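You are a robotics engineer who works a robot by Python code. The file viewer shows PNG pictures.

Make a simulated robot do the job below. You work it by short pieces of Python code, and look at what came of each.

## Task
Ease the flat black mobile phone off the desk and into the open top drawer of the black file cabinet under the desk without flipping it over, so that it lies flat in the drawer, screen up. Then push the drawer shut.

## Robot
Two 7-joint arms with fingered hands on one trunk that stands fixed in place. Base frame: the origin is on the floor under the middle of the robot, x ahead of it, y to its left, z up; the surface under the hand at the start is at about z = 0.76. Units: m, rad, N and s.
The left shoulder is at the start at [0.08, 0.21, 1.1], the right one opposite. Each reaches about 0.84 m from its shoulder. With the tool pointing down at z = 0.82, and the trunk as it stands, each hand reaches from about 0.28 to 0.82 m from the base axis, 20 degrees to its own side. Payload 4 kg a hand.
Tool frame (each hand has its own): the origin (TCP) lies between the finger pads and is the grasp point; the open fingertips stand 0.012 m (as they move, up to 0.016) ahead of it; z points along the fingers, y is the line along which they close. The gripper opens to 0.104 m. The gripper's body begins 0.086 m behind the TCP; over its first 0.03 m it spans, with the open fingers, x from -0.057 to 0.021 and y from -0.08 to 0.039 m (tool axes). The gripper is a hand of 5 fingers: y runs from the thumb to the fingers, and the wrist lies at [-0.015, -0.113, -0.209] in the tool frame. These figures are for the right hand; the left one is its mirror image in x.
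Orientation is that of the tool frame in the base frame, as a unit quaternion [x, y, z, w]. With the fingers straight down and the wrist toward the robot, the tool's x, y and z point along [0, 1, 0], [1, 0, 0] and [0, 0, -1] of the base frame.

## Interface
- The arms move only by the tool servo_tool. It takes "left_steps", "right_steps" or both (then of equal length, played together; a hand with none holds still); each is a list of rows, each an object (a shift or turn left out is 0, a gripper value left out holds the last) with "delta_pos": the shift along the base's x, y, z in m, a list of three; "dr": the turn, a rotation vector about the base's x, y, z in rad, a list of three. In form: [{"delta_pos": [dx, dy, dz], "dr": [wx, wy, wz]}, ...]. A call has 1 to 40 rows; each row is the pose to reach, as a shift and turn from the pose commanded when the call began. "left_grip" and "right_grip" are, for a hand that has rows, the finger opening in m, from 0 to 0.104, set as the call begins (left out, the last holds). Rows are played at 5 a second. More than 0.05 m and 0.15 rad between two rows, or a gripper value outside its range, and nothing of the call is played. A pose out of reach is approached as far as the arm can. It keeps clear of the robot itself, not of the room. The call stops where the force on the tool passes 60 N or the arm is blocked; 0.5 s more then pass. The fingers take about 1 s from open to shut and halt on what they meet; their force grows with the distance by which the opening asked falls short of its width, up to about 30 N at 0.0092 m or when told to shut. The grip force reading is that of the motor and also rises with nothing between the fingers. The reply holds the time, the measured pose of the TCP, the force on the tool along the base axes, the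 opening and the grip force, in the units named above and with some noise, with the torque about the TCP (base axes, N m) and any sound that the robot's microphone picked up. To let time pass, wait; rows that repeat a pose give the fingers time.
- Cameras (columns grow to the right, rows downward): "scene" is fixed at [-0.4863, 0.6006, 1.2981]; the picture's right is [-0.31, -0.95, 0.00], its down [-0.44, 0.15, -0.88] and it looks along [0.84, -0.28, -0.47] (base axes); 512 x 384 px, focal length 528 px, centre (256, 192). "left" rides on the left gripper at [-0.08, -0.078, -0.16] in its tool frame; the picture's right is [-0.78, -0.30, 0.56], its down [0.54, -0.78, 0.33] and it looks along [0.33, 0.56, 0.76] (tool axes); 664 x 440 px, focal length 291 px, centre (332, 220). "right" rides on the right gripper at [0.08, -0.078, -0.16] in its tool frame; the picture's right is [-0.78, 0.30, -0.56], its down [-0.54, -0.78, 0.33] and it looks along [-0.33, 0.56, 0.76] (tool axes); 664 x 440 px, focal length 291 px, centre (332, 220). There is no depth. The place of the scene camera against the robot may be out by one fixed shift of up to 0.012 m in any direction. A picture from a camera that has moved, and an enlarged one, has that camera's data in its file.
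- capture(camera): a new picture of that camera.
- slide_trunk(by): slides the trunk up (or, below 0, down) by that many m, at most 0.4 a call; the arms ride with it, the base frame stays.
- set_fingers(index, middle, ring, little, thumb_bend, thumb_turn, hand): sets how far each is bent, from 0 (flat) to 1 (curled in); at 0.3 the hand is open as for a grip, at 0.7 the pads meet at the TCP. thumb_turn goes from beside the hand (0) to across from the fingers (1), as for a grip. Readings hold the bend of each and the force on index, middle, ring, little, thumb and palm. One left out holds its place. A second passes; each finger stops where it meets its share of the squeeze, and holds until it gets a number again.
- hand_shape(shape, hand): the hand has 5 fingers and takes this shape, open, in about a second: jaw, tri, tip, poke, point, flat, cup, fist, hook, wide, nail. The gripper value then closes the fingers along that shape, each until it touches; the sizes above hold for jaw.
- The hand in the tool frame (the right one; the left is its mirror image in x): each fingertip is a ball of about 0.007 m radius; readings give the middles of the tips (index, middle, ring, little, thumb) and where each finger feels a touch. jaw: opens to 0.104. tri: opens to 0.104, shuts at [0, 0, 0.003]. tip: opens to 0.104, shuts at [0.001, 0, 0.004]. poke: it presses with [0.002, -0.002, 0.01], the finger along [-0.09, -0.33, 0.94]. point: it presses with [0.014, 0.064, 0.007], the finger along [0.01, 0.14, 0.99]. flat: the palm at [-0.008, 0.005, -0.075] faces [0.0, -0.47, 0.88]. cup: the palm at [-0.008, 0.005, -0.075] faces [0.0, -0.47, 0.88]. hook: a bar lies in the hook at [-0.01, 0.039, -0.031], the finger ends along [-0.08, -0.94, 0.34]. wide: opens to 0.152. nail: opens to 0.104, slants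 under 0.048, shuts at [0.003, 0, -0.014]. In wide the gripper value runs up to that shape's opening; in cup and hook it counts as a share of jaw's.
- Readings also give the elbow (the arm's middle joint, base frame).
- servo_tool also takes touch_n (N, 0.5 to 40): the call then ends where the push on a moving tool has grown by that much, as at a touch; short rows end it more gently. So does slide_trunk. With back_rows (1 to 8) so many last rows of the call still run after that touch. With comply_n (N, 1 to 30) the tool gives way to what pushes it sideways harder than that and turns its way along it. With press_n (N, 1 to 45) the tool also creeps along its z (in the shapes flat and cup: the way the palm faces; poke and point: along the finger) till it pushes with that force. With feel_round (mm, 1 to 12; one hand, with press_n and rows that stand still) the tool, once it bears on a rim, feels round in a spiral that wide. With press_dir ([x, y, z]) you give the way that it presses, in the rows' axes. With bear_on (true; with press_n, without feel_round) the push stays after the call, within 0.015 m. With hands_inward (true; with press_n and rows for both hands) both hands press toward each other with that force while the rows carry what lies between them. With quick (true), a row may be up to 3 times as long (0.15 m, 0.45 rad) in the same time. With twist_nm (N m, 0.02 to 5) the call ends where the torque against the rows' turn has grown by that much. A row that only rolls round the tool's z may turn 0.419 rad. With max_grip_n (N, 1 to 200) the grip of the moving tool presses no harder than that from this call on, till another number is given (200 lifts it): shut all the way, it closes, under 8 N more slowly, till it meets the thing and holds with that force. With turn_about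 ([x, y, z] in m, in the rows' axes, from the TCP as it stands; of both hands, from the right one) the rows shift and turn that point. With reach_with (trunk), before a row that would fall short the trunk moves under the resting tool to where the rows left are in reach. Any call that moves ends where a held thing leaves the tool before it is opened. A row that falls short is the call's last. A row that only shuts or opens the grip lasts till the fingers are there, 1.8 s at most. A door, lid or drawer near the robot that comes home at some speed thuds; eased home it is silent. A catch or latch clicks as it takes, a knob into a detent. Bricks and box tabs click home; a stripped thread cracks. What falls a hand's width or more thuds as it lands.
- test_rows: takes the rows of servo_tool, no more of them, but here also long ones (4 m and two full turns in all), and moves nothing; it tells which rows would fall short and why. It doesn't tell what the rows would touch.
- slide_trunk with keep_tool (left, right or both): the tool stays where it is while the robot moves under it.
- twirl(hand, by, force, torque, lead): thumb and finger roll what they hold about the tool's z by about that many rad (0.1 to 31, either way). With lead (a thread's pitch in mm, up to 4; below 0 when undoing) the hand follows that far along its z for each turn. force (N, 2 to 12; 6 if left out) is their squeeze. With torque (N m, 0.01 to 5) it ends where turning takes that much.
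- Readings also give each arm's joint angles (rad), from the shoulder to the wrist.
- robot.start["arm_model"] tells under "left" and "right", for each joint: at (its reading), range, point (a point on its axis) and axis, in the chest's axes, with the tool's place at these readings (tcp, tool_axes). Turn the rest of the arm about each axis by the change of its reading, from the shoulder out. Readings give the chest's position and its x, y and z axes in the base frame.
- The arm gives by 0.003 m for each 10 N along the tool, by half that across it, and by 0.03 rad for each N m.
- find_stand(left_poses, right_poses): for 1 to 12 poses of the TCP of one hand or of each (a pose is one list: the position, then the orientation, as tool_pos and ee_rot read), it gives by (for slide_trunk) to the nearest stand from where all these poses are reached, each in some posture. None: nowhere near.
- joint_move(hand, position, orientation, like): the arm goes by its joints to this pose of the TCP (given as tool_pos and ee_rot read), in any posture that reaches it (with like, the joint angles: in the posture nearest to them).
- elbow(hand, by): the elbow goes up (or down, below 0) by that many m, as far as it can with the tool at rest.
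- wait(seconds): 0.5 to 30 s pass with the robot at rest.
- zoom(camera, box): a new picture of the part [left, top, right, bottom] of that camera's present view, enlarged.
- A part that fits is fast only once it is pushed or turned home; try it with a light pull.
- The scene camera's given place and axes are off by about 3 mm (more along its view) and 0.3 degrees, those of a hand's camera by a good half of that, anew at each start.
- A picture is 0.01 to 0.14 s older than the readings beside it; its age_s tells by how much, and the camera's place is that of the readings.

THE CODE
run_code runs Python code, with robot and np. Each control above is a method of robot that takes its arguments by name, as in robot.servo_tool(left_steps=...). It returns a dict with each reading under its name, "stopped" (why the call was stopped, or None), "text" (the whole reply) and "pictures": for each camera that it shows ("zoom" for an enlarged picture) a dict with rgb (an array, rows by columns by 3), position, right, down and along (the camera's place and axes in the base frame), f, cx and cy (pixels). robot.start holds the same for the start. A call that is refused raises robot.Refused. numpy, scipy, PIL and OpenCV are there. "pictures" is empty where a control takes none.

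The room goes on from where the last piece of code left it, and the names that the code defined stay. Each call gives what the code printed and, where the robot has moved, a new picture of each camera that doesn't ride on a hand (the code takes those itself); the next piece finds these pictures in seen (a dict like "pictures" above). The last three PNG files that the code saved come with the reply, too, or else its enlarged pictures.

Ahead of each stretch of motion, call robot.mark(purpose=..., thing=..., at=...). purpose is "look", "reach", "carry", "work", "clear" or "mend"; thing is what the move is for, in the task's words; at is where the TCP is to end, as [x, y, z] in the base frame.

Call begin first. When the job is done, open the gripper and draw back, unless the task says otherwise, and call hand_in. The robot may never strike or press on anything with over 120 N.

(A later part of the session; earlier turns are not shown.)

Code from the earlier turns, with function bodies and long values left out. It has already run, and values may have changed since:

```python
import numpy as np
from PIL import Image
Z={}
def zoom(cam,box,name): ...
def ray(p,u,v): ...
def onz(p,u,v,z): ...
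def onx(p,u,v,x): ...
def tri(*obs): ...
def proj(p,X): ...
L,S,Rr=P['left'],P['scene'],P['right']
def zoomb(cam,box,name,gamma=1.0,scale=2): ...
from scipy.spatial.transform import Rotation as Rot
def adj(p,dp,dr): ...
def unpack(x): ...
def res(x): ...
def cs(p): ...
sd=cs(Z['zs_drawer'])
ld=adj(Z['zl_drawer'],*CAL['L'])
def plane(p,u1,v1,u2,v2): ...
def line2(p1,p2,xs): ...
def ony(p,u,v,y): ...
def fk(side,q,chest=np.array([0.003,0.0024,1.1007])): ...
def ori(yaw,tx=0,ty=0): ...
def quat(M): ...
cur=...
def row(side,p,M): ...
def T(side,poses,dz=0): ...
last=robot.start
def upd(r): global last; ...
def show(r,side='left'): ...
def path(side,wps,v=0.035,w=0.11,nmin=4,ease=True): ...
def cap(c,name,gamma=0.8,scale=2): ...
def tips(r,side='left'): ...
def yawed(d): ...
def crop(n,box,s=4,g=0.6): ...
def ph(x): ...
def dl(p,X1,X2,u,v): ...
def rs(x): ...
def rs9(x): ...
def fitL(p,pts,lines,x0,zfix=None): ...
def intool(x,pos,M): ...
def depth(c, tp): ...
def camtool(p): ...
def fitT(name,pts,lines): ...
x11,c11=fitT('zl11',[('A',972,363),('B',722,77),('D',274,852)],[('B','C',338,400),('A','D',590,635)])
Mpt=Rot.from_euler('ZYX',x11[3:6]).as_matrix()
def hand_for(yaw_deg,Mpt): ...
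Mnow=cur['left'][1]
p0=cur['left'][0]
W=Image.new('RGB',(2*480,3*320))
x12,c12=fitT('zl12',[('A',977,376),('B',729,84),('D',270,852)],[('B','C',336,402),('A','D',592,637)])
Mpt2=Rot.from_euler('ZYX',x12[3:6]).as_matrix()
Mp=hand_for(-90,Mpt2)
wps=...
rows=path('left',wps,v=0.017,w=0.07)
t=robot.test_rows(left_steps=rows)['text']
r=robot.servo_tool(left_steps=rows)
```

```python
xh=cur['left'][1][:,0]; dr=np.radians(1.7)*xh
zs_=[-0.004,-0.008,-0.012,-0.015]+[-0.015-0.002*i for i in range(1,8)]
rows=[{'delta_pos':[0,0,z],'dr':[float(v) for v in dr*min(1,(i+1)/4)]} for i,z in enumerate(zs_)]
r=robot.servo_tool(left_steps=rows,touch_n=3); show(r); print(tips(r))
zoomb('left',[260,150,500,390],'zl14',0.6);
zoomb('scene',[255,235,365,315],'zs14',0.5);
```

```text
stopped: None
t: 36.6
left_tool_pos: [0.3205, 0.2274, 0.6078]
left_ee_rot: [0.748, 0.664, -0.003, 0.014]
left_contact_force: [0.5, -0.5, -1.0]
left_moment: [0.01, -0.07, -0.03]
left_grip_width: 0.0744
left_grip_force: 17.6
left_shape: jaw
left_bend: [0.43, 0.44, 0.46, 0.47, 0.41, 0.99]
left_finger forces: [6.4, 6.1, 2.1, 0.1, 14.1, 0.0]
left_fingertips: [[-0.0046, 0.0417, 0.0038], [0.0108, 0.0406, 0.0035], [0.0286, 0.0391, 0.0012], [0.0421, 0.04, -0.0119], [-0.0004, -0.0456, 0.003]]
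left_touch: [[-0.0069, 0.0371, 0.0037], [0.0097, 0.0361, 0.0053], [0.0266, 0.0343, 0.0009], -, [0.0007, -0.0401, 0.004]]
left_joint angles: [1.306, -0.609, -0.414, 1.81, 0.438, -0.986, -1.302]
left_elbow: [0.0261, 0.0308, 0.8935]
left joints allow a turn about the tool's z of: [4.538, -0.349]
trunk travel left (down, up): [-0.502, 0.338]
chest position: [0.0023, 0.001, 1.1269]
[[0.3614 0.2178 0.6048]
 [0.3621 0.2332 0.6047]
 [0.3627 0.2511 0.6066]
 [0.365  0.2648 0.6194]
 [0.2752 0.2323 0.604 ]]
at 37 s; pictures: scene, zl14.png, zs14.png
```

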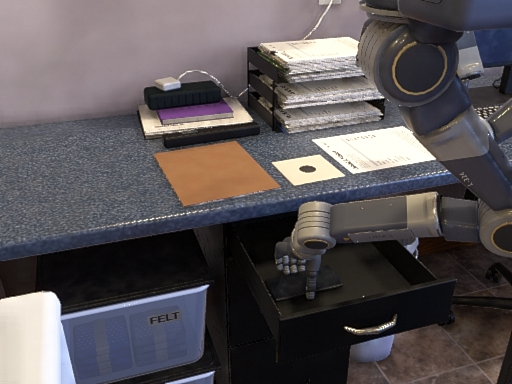

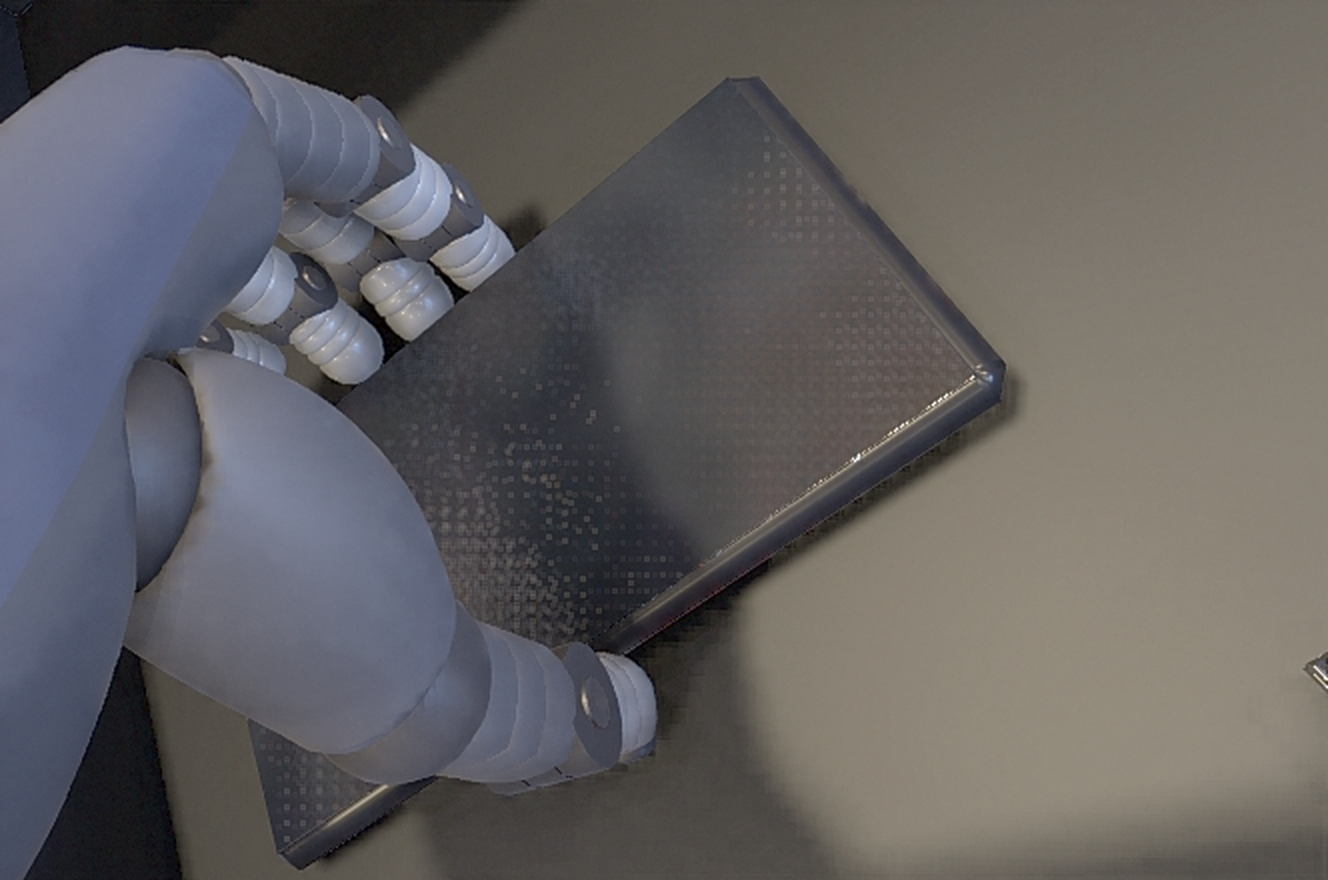

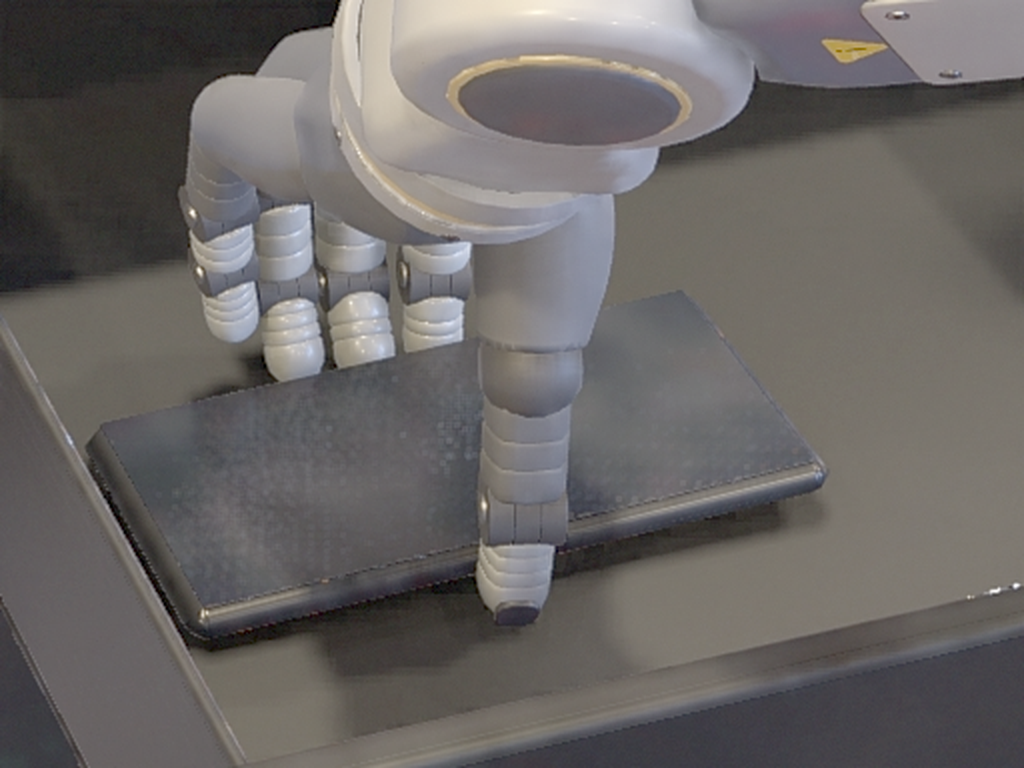

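```python
robot.mark(purpose='carry',thing='black mobile phone',at=[0.32,0.227,0.605])
rows=[{'delta_pos':[0,0,-0.0013*i]} for i in range(1,9)]
r=robot.servo_tool(left_steps=rows,touch_n=3); show(r); print(tips(r))
zoomb('scene',[255,235,365,315],'zs15',0.5);
```

```text
stopped: stopped in row 2 (left hand): the force on the tool changed by as much as was asked; the commanded pose now lies on the row's line, as far along as the tool got
t: 37.5
left_tool_pos: [0.3202, 0.2271, 0.6077]
left_ee_rot: [0.748, 0.664, -0.003, 0.013]
left_contact_force: [0.3, 0.3, -1.2]
left_moment: [0.03, -0.03, -0.01]
left_grip_width: 0.0741
left_grip_force: 18.1
left_shape: jaw
left_bend: [0.43, 0.44, 0.46, 0.47, 0.41, 0.99]
left_finger forces: [6.3, 6.3, 2.1, 0.0, 14.2, 0.1]
left_fingertips: [[-0.0046, 0.0417, 0.0038], [0.0108, 0.0406, 0.0035], [0.0286, 0.0391, 0.0012], [0.0421, 0.04, -0.0119], [0.0004, -0.0446, 0.0034]]
left_touch: [[-0.0064, 0.0372, 0.0045], [0.0094, 0.0356, 0.0048], [0.0265, 0.034, 0.0006], -, [0.0012, -0.0398, 0.0038]]
left_joint angles: [1.302, -0.611, -0.412, 1.81, 0.438, -0.984, -1.302]
left_elbow: [0.0261, 0.0308, 0.8935]
left joints allow a turn about the tool's z of: [4.538, -0.349]
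trunk travel left (down, up): [-0.502, 0.338]
chest position: [0.0026, 0.0011, 1.1261]
stopped in row 2 (left hand): the force on the tool changed by as much as was asked; the commanded pose now lies on the row's line, as far along as the tool got
[[0.3611 0.2175 0.6046]
 [0.3618 0.2329 0.6046]
 [0.3624 0.2508 0.6065]
 [0.3648 0.2644 0.6193]
 [0.276  0.2327 0.6036]]
at 38 s; pictures: scene, zs15.png
```

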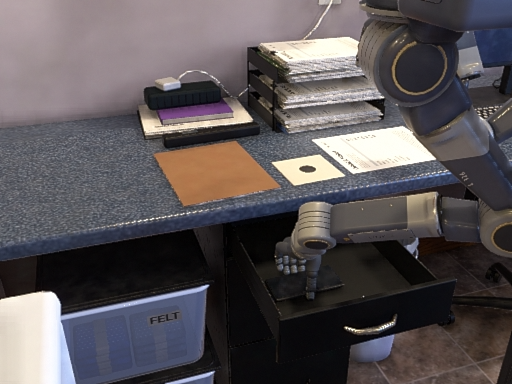

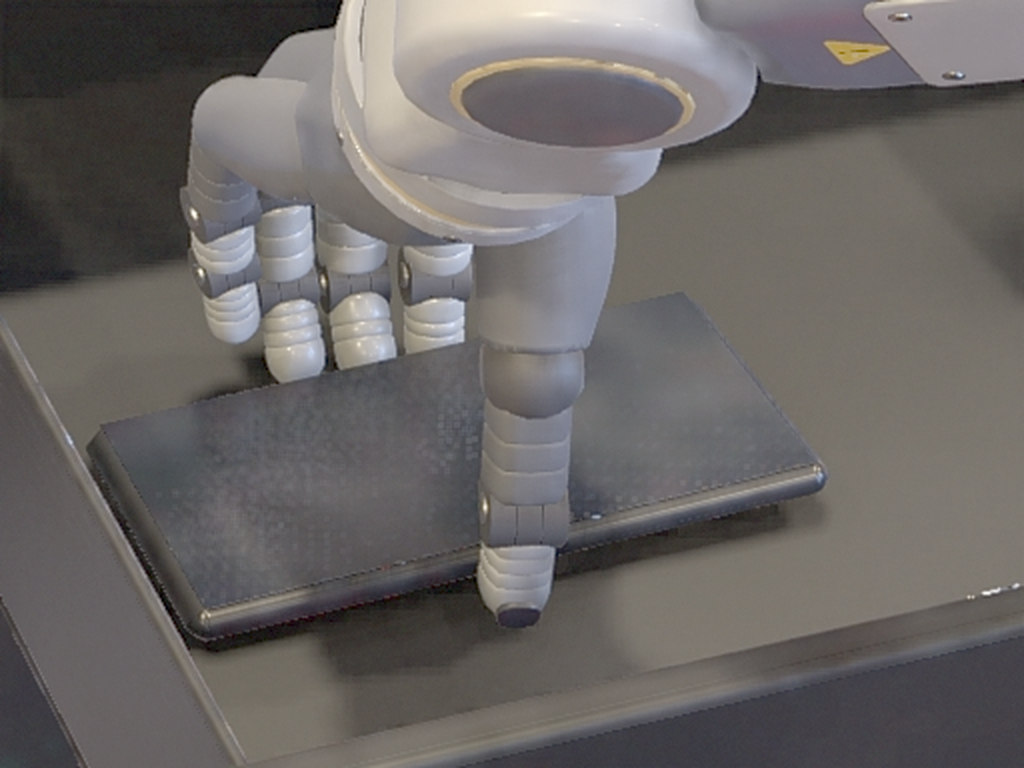

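```python
robot.mark(purpose='clear',thing='black mobile phone',at=[0.32,0.227,0.609])
r=robot.servo_tool(left_steps=[{'delta_pos':[0,0,0]},{'delta_pos':[0,0,0.001]}],left_grip=0.09); show(r); print(tips(r))
zoomb('left',[260,150,500,390],'zl16',0.6);
zoomb('scene',[255,235,365,315],'zs16',0.5);
fpt=np.array([0.005,0.052,0.004])
def at_tip(x,y,z,pitch):
    M=ori(0,-pitch); return (np.array([x,y,z])-M@fpt,M)
M_=cur['left'][1]; p0=cur['left'][0]
wps=[(p0+[0,0,0.03],M_),([0.30,0.235,0.695],ori(0)),([0.245,0.245,0.718],ori(0)),([0.11,0.258,0.72],ori(0)),([0.062,0.26,0.695],ori(0)),at_tip(0.112,0.265,0.635,0)]
push=[at_tip(0.18,0.265,0.635,5),at_tip(0.30,0.265,0.635,24),at_tip(0.42,0.265,0.635,42),at_tip(0.47,0.265,0.635,42)]
T('left',wps); T('left',wps+push);
```

```text
stopped: None
t: 39.4
left_tool_pos: [0.3198, 0.2263, 0.6082]
left_ee_rot: [0.747, 0.665, -0.004, 0.013]
left_contact_force: [-0.6, -0.1, -0.2]
left_moment: [0.06, -0.02, -0.03]
left_grip_width: 0.092
left_grip_force: 0.0
left_shape: jaw
left_bend: [0.36, 0.36, 0.36, 0.38, 0.34, 0.98]
left_finger forces: [0.1, 0.0, 0.0, 0.0, 0.1, 0.1]
left_fingertips: [[-0.0055, 0.0501, 0.0047], [0.0108, 0.0513, 0.0034], [0.0271, 0.0506, 0.0001], [0.0431, 0.0502, -0.0162], [0.0005, -0.0527, 0.0026]]
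left_joint angles: [1.304, -0.609, -0.417, 1.812, 0.433, -0.986, -1.293]
left_elbow: [0.0261, 0.0308, 0.8935]
left joints allow a turn about the tool's z of: [4.538, -0.349]
trunk travel left (down, up): [-0.502, 0.338]
chest position: [0.0026, 0.0011, 1.1262]
[[0.369  0.2149 0.6043]
 [0.372  0.231  0.6053]
 [0.3732 0.2474 0.6082]
 [0.3745 0.2637 0.6241]
 [0.2675 0.2328 0.6048]]
every row is in reach
every row is in reach
at 39 s; pictures: scene, zl16.png, zs16.png
```

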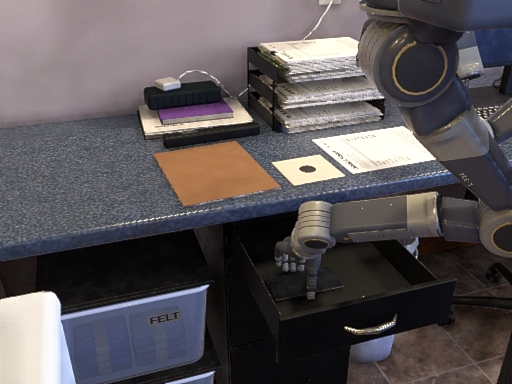

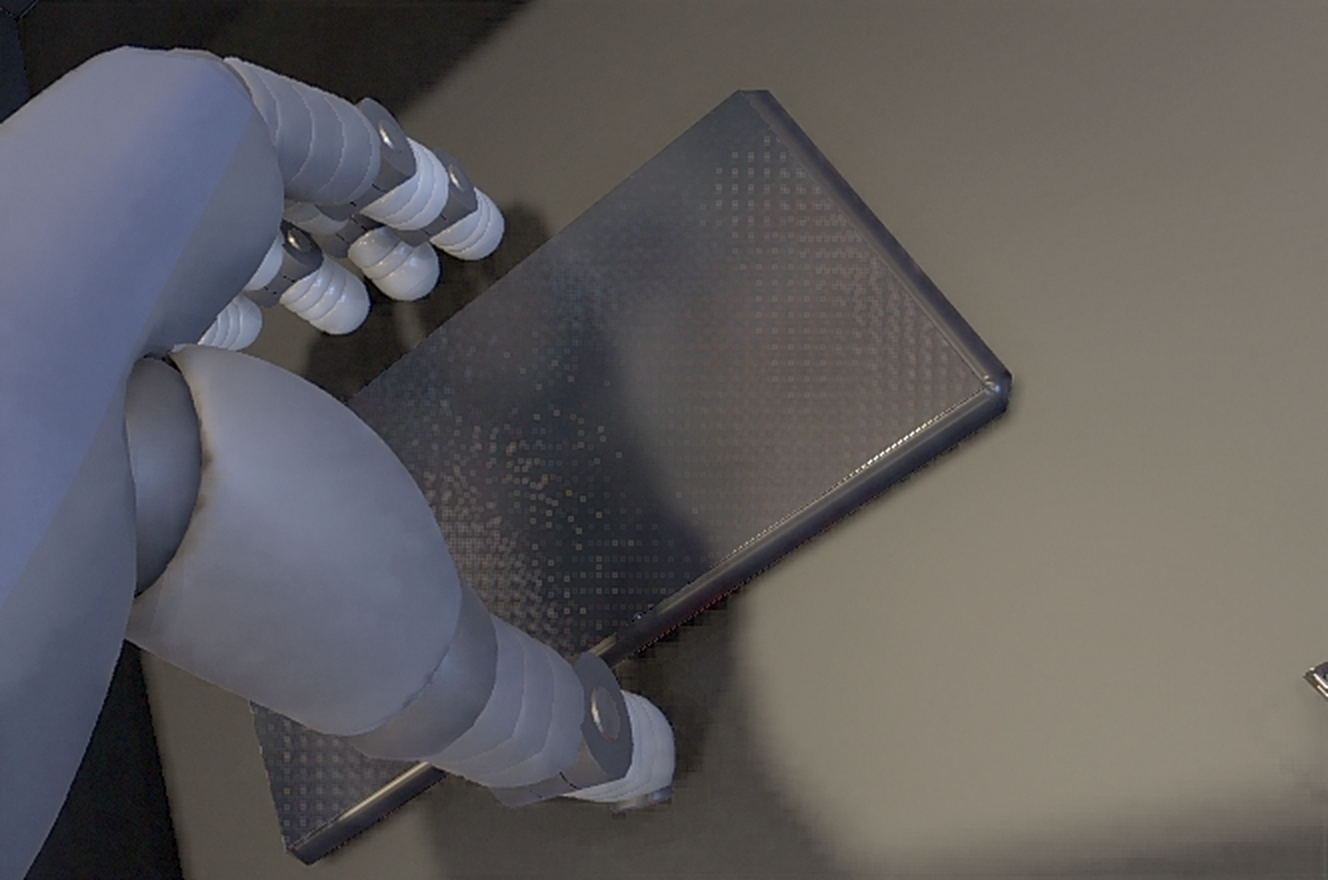

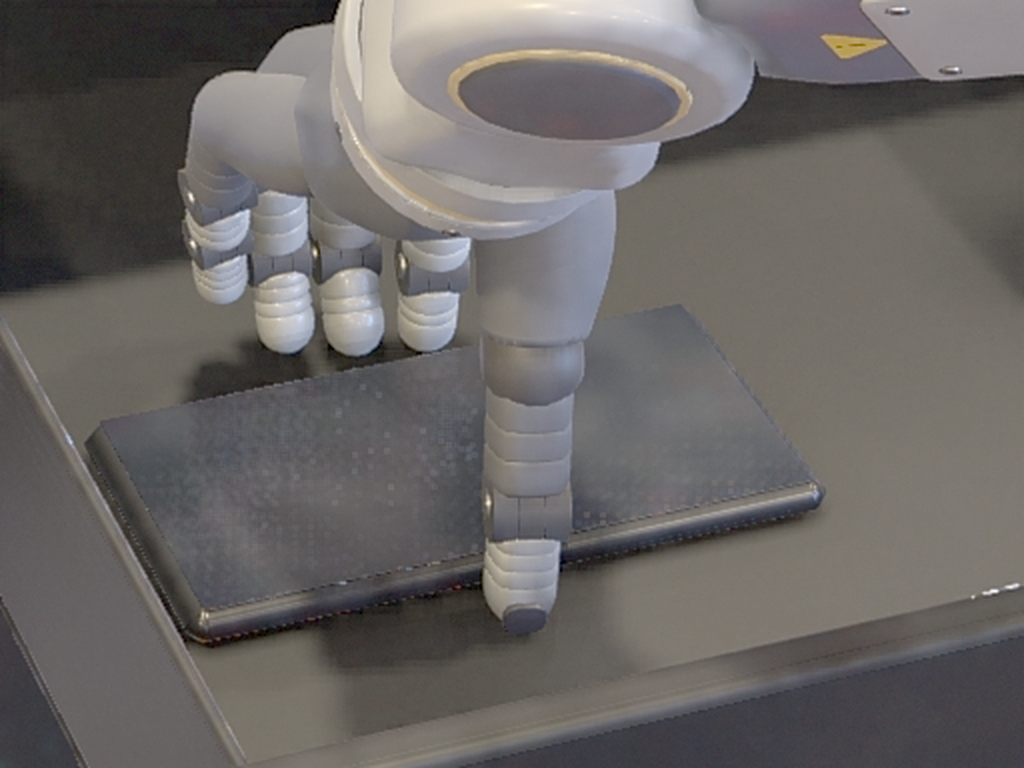

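```python
rows=path('left',wps,v=0.027,w=0.1); print(len(rows)); t=robot.test_rows(left_steps=rows)['text']; print(t)
for q in rows: print(cur['left'][0]+q['delta_pos'])
assert t.startswith('every row')
robot.mark(purpose='reach',thing='top drawer',at=[float(v) for v in wps[-1][0]])
r=robot.servo_tool(left_steps=rows); show(r); print(tips(r))
cap('left','l17',0.6); cap('right','r17',0.6);
```

```text
18
every row is in reach
left fingertips at the last pose, as now bent (base frame): [[0.111, 0.254, 0.634], [0.112, 0.271, 0.635], [0.111, 0.287, 0.639], [0.111, 0.303, 0.655], [0.007, 0.26, 0.636]]
[0.3198 0.2263 0.6127]
[0.3198 0.2263 0.626 ]
[0.3191 0.2267 0.648 ]
[0.3113 0.2305 0.6757]
[0.2991 0.2353 0.696 ]
[0.2779 0.2399 0.7095]
[0.2505 0.2442 0.7175]
[0.2248 0.2476 0.7186]
[0.1982 0.2506 0.7192]
[0.1711 0.2534 0.7196]
[0.1443 0.2557 0.7199]
[0.1184 0.2575 0.72  ]
[0.091  0.2589 0.7162]
[0.0654 0.2599 0.7015]
[0.061  0.26   0.6826]
[0.0602 0.26   0.6603]
[0.06   0.26   0.6446]
[0.06  0.26  0.639]
stopped: None
t: 43.4
left_tool_pos: [0.0597, 0.2592, 0.6382]
left_ee_rot: [0.707, 0.707, 0.002, 0.002]
left_contact_force: [0.0, -0.5, 0.3]
left_moment: [-0.02, -0.02, -0.03]
left_grip_width: 0.0903
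left_grip_force: 0.0
left_shape: jaw
left_bend: [0.35, 0.35, 0.36, 0.36, 0.36, 0.98]
left_finger forces: [0.1, 0.0, 0.0, 0.1, 0.0, 0.0]
left_fingertips: [[-0.0064, 0.0524, 0.0042], [0.0113, 0.052, 0.004], [0.0282, 0.0523, 0.0], [0.0431, 0.0502, -0.0162], [0.0005, -0.0527, 0.0026]]
left_joint angles: [1.189, -0.82, 0.616, 1.899, 1.103, -1.431, -1.972]
left_elbow: [0.0048, -0.0079, 0.934]
left joints allow a turn about the tool's z of: [0.0, -0.349]
trunk travel left (down, up): [-0.502, 0.338]
chest position: [0.0011, 0.0017, 1.126]
[[0.1121 0.2528 0.6343]
 [0.1117 0.2705 0.6345]
 [0.112  0.2874 0.6385]
 [0.1098 0.3023 0.6547]
 [0.007  0.2597 0.6353]]
at 43 s; pictures: scene, l17.png, r17.png
```

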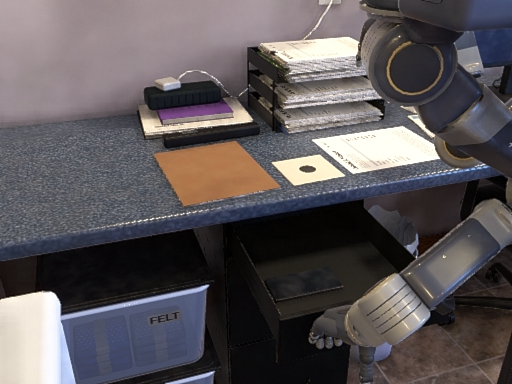

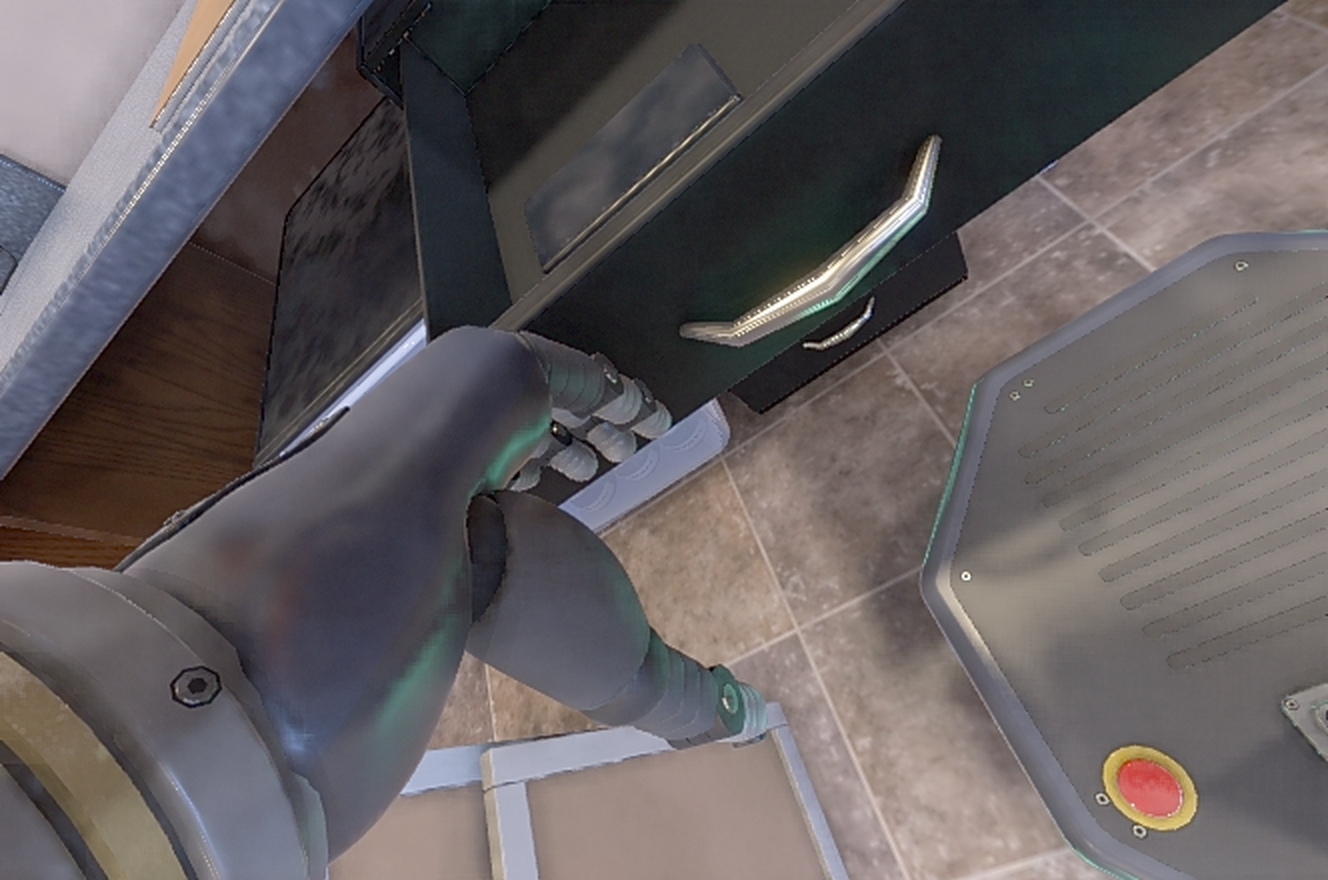

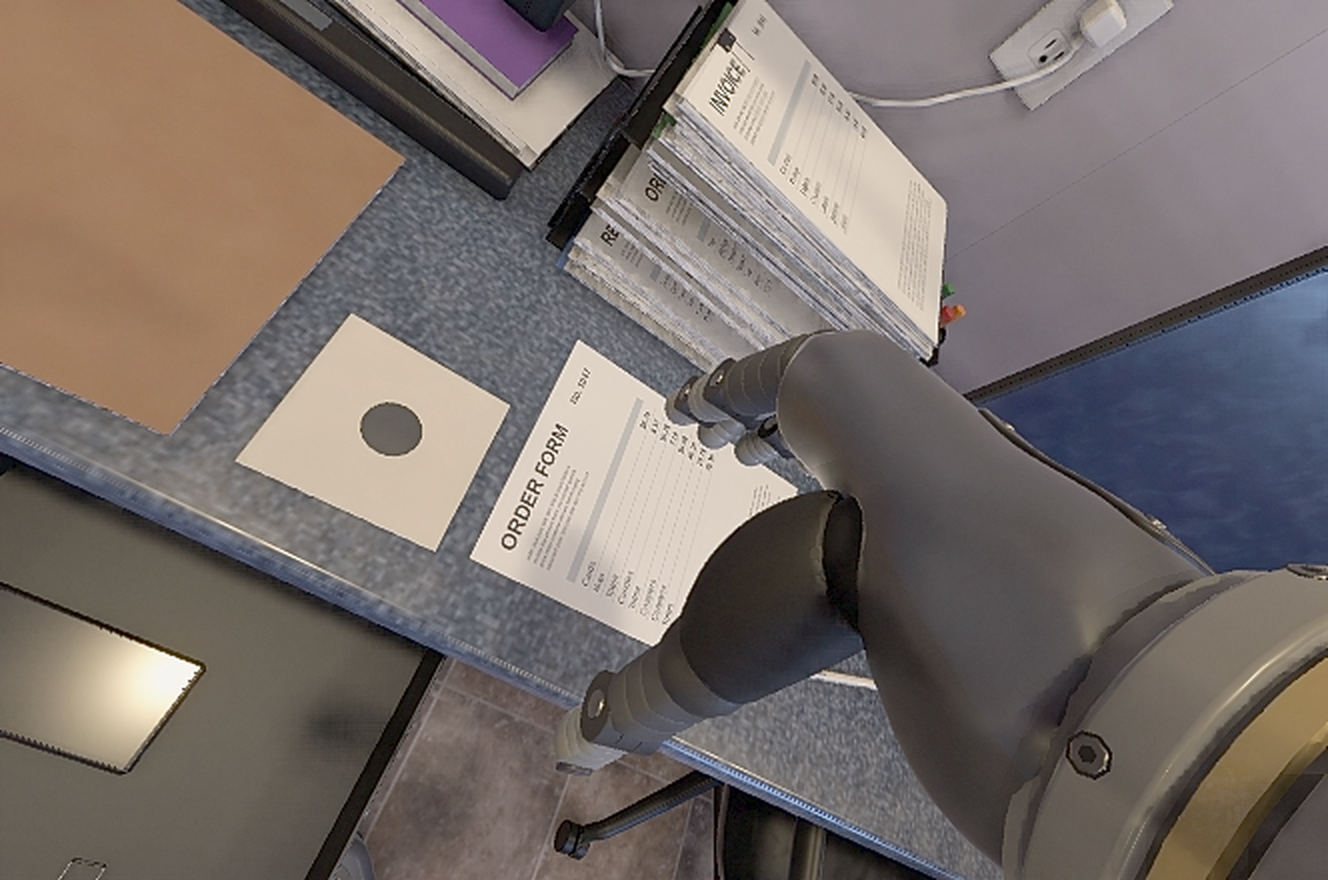

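```python
l17=Z['l17']
h1=tri((l17,683/2,331/2),(sd,245,274)); h2=tri((l17,935/2,138/2),(sd,347,248)); print(h1,h2)
xf=(h1[0][0]+h2[0][0])/2
print('front top/bottom',onx(l17,700/2,168/2,xf),onx(l17,1100/2,130/2,xf), 'cabinet',tri((l17,871/2,299/2),(sd,175.5,375),(ld,581.5,320)))
assert abs(xf-0.15)<0.015
xs=np.r_[0.118,0.126,0.134,0.142,0.152,0.165,np.arange(0.182,0.40,0.02),0.40,0.414,0.424,0.43]
def pitch_at(x):
    u=np.clip((x-0.14)/(0.41-0.14),0,1); return 42*(0.5*u+0.5*u*u*(3-2*u))
rows=[row('left',*at_tip(x,0.265,0.633,pitch_at(x))) for x in xs]
t=robot.test_rows(left_steps=rows)['text']; print(len(rows),t)
assert t.startswith('every row')
robot.mark(purpose='work',thing='top drawer',at=[float(v) for v in at_tip(0.468,0.265,0.633,42)[0]])
r=robot.servo_tool(left_steps=rows); show(r); print(tips(r))
cap('left','l18',0.6);
zoomb('scene',[200,180,440,360],'zs18',0.5);
```

```text
(array([0.1399, 0.2264, 0.6345]), [0.0011, 0.0011]) (array([0.1436, 0.1189, 0.6317]), [0.0012, 0.0012])
front top/bottom [0.1417 0.1854 0.6832] [0.1417 0.0647 0.5829] cabinet (array([0.4772, 0.1226, 0.1215]), [0.0014, 0.0013, 0.0002])
21 every row is in reach
left fingertips at the last pose, as now bent (base frame): [[0.431, 0.254, 0.634], [0.431, 0.271, 0.634], [0.428, 0.288, 0.637], [0.416, 0.303, 0.648], [0.352, 0.26, 0.564]]
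stopped: None
t: 48.0
left_tool_pos: [0.3883, 0.2613, 0.5999]
left_ee_rot: [0.662, 0.659, 0.254, 0.252]
left_contact_force: [-2.3, 0.4, 0.8]
left_moment: [0.03, -0.14, 0.01]
left_grip_width: 0.089
left_grip_force: 0.0
left_shape: jaw
left_bend: [0.36, 0.34, 0.36, 0.36, 0.36, 0.98]
left_finger forces: [0.5, 2.3, 0.0, 0.1, 0.0, 0.1]
left_fingertips: [[-0.0058, 0.0515, 0.0035], [0.011, 0.0534, 0.0037], [0.0282, 0.0523, 0.0], [0.0431, 0.0502, -0.0162], [0.0005, -0.0527, 0.0026]]
left_touch: [[-0.01, 0.0569, 0.0099], [0.0104, 0.0579, 0.0083], -, -, -]
left_joint angles: [1.433, -0.447, -0.272, 1.274, 1.599, -1.082, -2.299]
left_elbow: [0.0524, 0.0647, 0.8673]
left joints allow a turn about the tool's z of: [2.094, -0.524]
trunk travel left (down, up): [-0.502, 0.338]
chest position: [0.0014, 0.0018, 1.1262]
[[0.4289 0.2552 0.6317]
 [0.4305 0.272  0.6329]
 [0.4273 0.2892 0.635 ]
 [0.415  0.3041 0.6457]
 [0.3508 0.2621 0.5628]]
at 48 s; pictures: scene, l18.png, zs18.png
```

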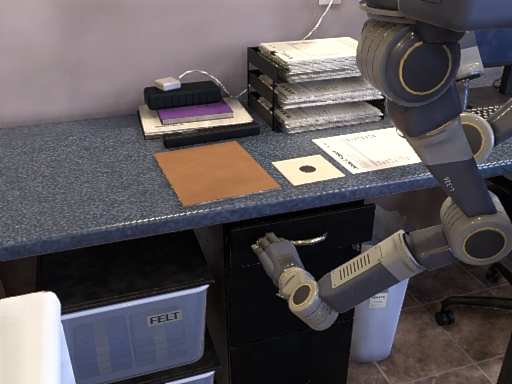

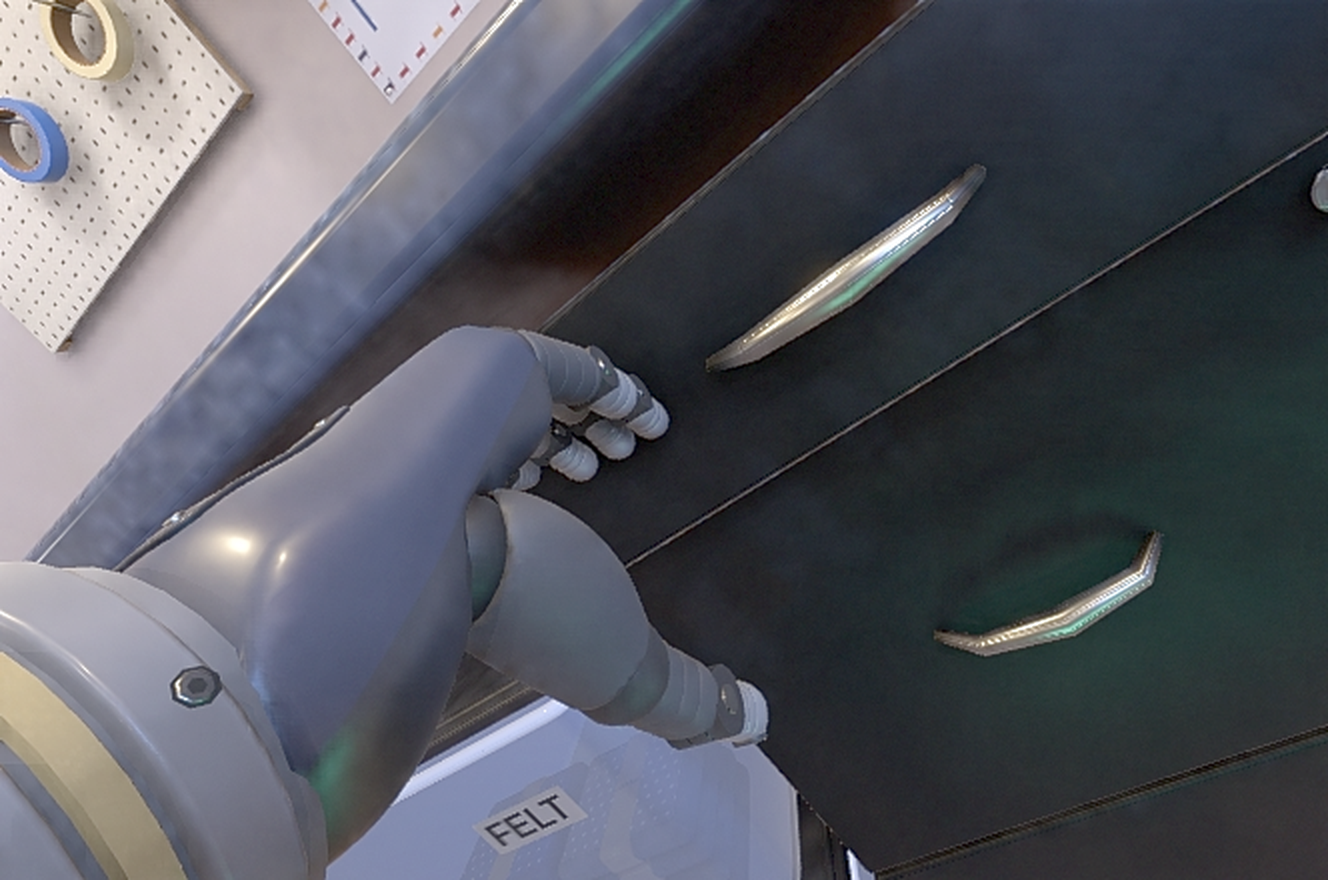

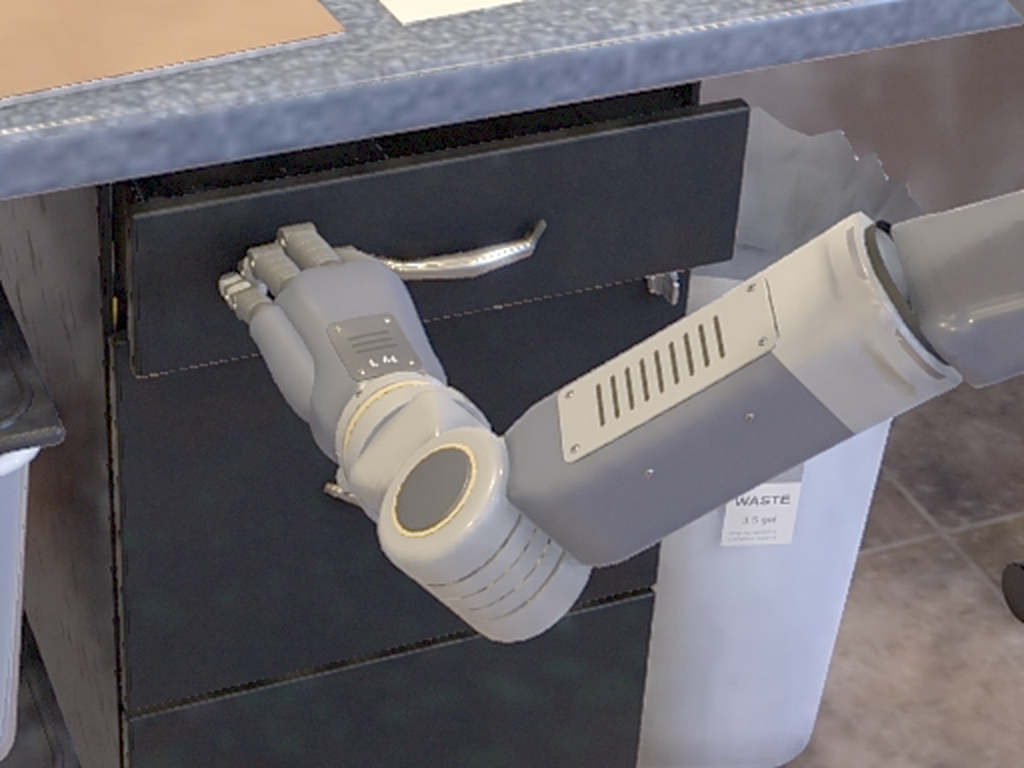

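```python
rows=[{'delta_pos':[float(x),0,0]} for x in np.r_[np.arange(0.005,0.0301,0.005),np.arange(0.033,0.052,0.003)]]
t=robot.test_rows(left_steps=rows)['text']; print(len(rows),t)
r=robot.servo_tool(left_steps=rows,touch_n=8); show(r); print(tips(r))
cap('left','l19',0.5);
zoomb('scene',[200,180,440,360],'zs19',0.45);
```

```text
13 every row is in reach
left fingertips at the last pose, as now bent (base frame): [[0.481, 0.254, 0.634], [0.482, 0.271, 0.634], [0.479, 0.288, 0.637], [0.467, 0.303, 0.648], [0.403, 0.26, 0.564]]
stopped: stopped in row 12 (left hand): the force on the tool changed by as much as was asked; the commanded pose now lies on the row's line, as far along as the tool got
t: 50.8
left_tool_pos: [0.4295, 0.2602, 0.6028]
left_ee_rot: [0.661, 0.658, 0.254, 0.254]
left_contact_force: [-3.2, 0.0, 0.1]
left_moment: [0.0, -0.1, -0.03]
left_grip_width: 0.0901
left_grip_force: 0.0
left_shape: jaw
left_bend: [0.35, 0.36, 0.36, 0.36, 0.36, 0.98]
left_finger forces: [4.0, 0.1, 0.1, 0.1, 0.0, 0.1]
left_fingertips: [[-0.0054, 0.0526, 0.0046], [0.0105, 0.0522, 0.0039], [0.0282, 0.0523, 0.0], [0.0431, 0.0502, -0.0162], [0.0005, -0.0527, 0.0026]]
left_touch: [[-0.0095, 0.059, 0.0103], -, -, -, -]
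left_joint angles: [1.466, -0.393, -0.45, 1.23, 1.649, -0.944, -2.293]
left_elbow: [0.0587, 0.0767, 0.8566]
left joints allow a turn about the tool's z of: [5.061, -0.524]
trunk travel left (down, up): [-0.502, 0.338]
chest position: [0.0014, 0.0018, 1.1262]
heard: thud
stopped in row 12 (left hand): the force on the tool changed by as much as was asked; the commanded pose now lies on the row's line, as far along as the tool got
[[0.4716 0.2546 0.6347]
 [0.4709 0.2705 0.6349]
 [0.4684 0.2882 0.6379]
 [0.456  0.3031 0.6486]
 [0.3922 0.2609 0.5655]]
at 51 s; pictures: scene, l19.png, zs19.png
```

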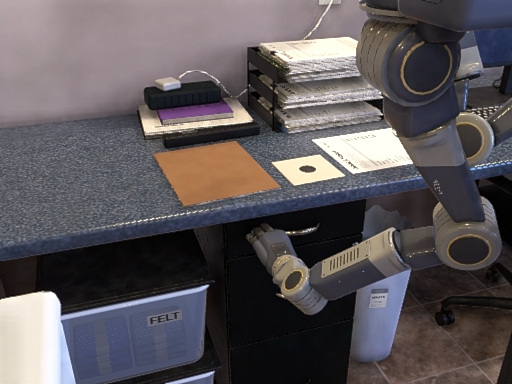

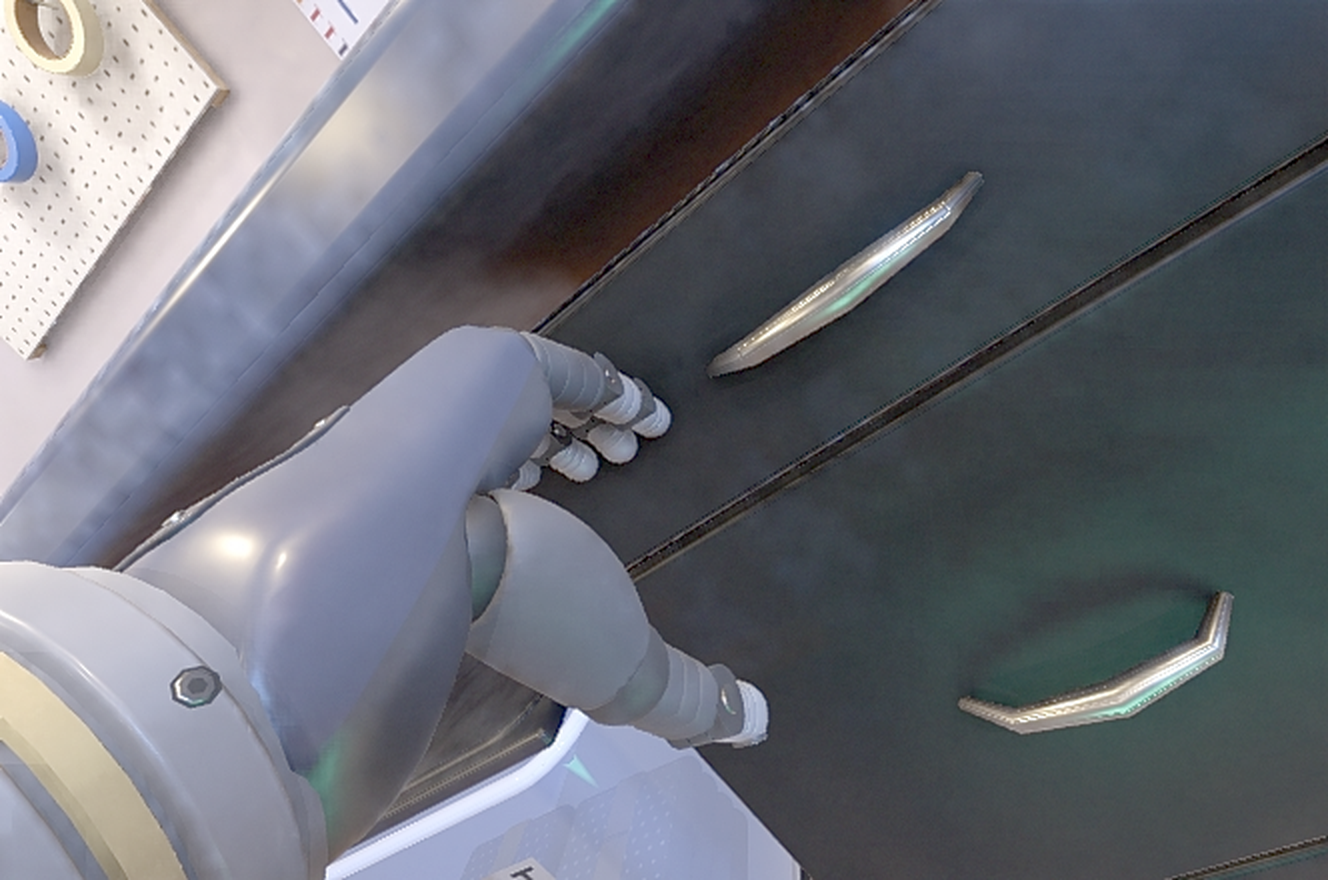

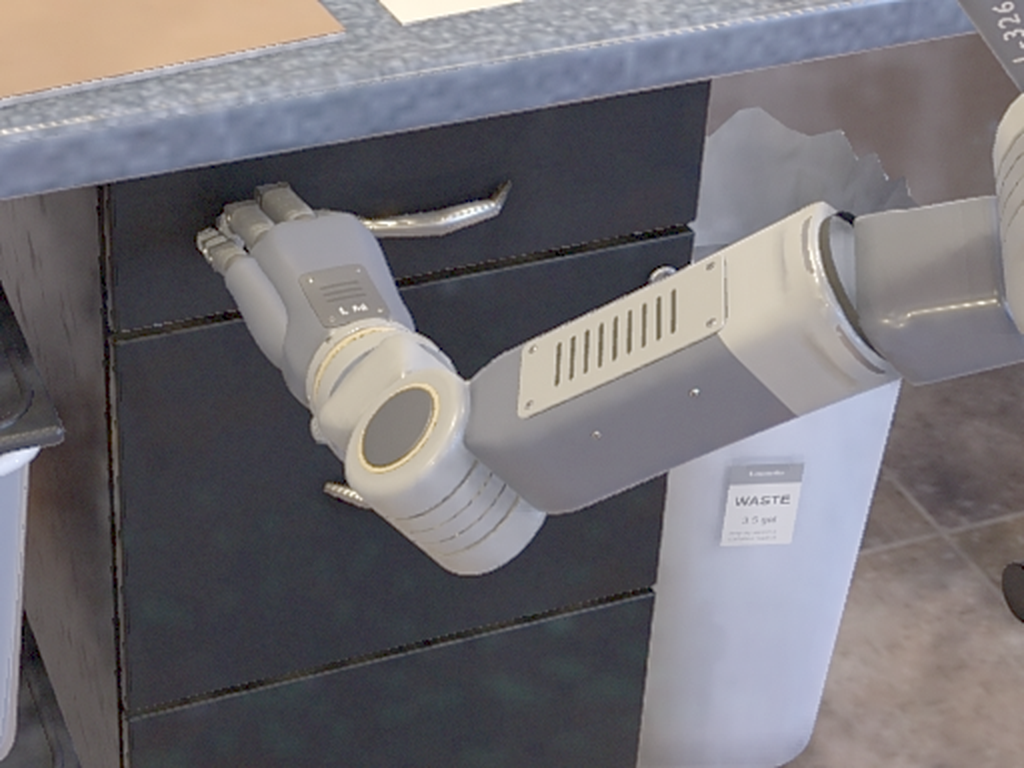

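```python
p0,M_=cur['left']
wps=[(p0+[-0.13,0.0,0.015],M_)]
rows=path('left',wps,v=0.025); t=robot.test_rows(left_steps=rows)['text']; print(len(rows),t)
assert t.startswith('every row')
robot.mark(purpose='clear',thing='top drawer',at=[float(v) for v in wps[0][0]])
r=robot.servo_tool(left_steps=rows,left_grip=0.104); show(r)
cap('left','l20',0.5);
zoomb('scene',[200,180,440,360],'zs20',0.45);
Sn=robot.capture(camera='scene')['pictures']['scene']
W=Image.new('RGB',(1024,384)); W.paste(Image.fromarray(S['rgb']),(0,0)); W.paste(Image.fromarray(Sn['rgb']),(512,0)); W.save('ba.png')
```

```text
9 every row is in reach
left fingertips at the last pose, as now bent (base frame): [[0.342, 0.254, 0.649], [0.342, 0.271, 0.649], [0.339, 0.288, 0.652], [0.328, 0.303, 0.663], [0.263, 0.26, 0.579]]
stopped: None
t: 53.0
left_tool_pos: [0.2984, 0.2606, 0.616]
left_ee_rot: [0.661, 0.659, 0.254, 0.251]
left_contact_force: [-0.9, -0.1, 1.2]
left_moment: [-0.01, 0.02, -0.01]
left_grip_width: 0.0969
left_grip_force: 0.1
left_shape: jaw
left_bend: [0.3, 0.3, 0.3, 0.3, 0.34, 0.97]
left_finger forces: [0.1, 0.0, 0.0, 0.0, 0.0, 0.1]
left_fingertips: [[-0.0062, 0.059, 0.0023], [0.0111, 0.0591, 0.0039], [0.028, 0.0596, -0.0002], [0.0432, 0.0573, -0.0195], [0.0001, -0.0605, 0.0029]]
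left_joint angles: [1.326, -0.552, 0.075, 1.393, 1.573, -1.335, -2.283]
left_elbow: [0.0407, 0.0428, 0.8808]
left joints allow a turn about the tool's z of: [5.061, -0.524]
trunk travel left (down, up): [-0.502, 0.338]
chest position: [0.0014, 0.0018, 1.1262]
at 54 s; pictures: scene, l20.png, zs20.png, ba.png
```

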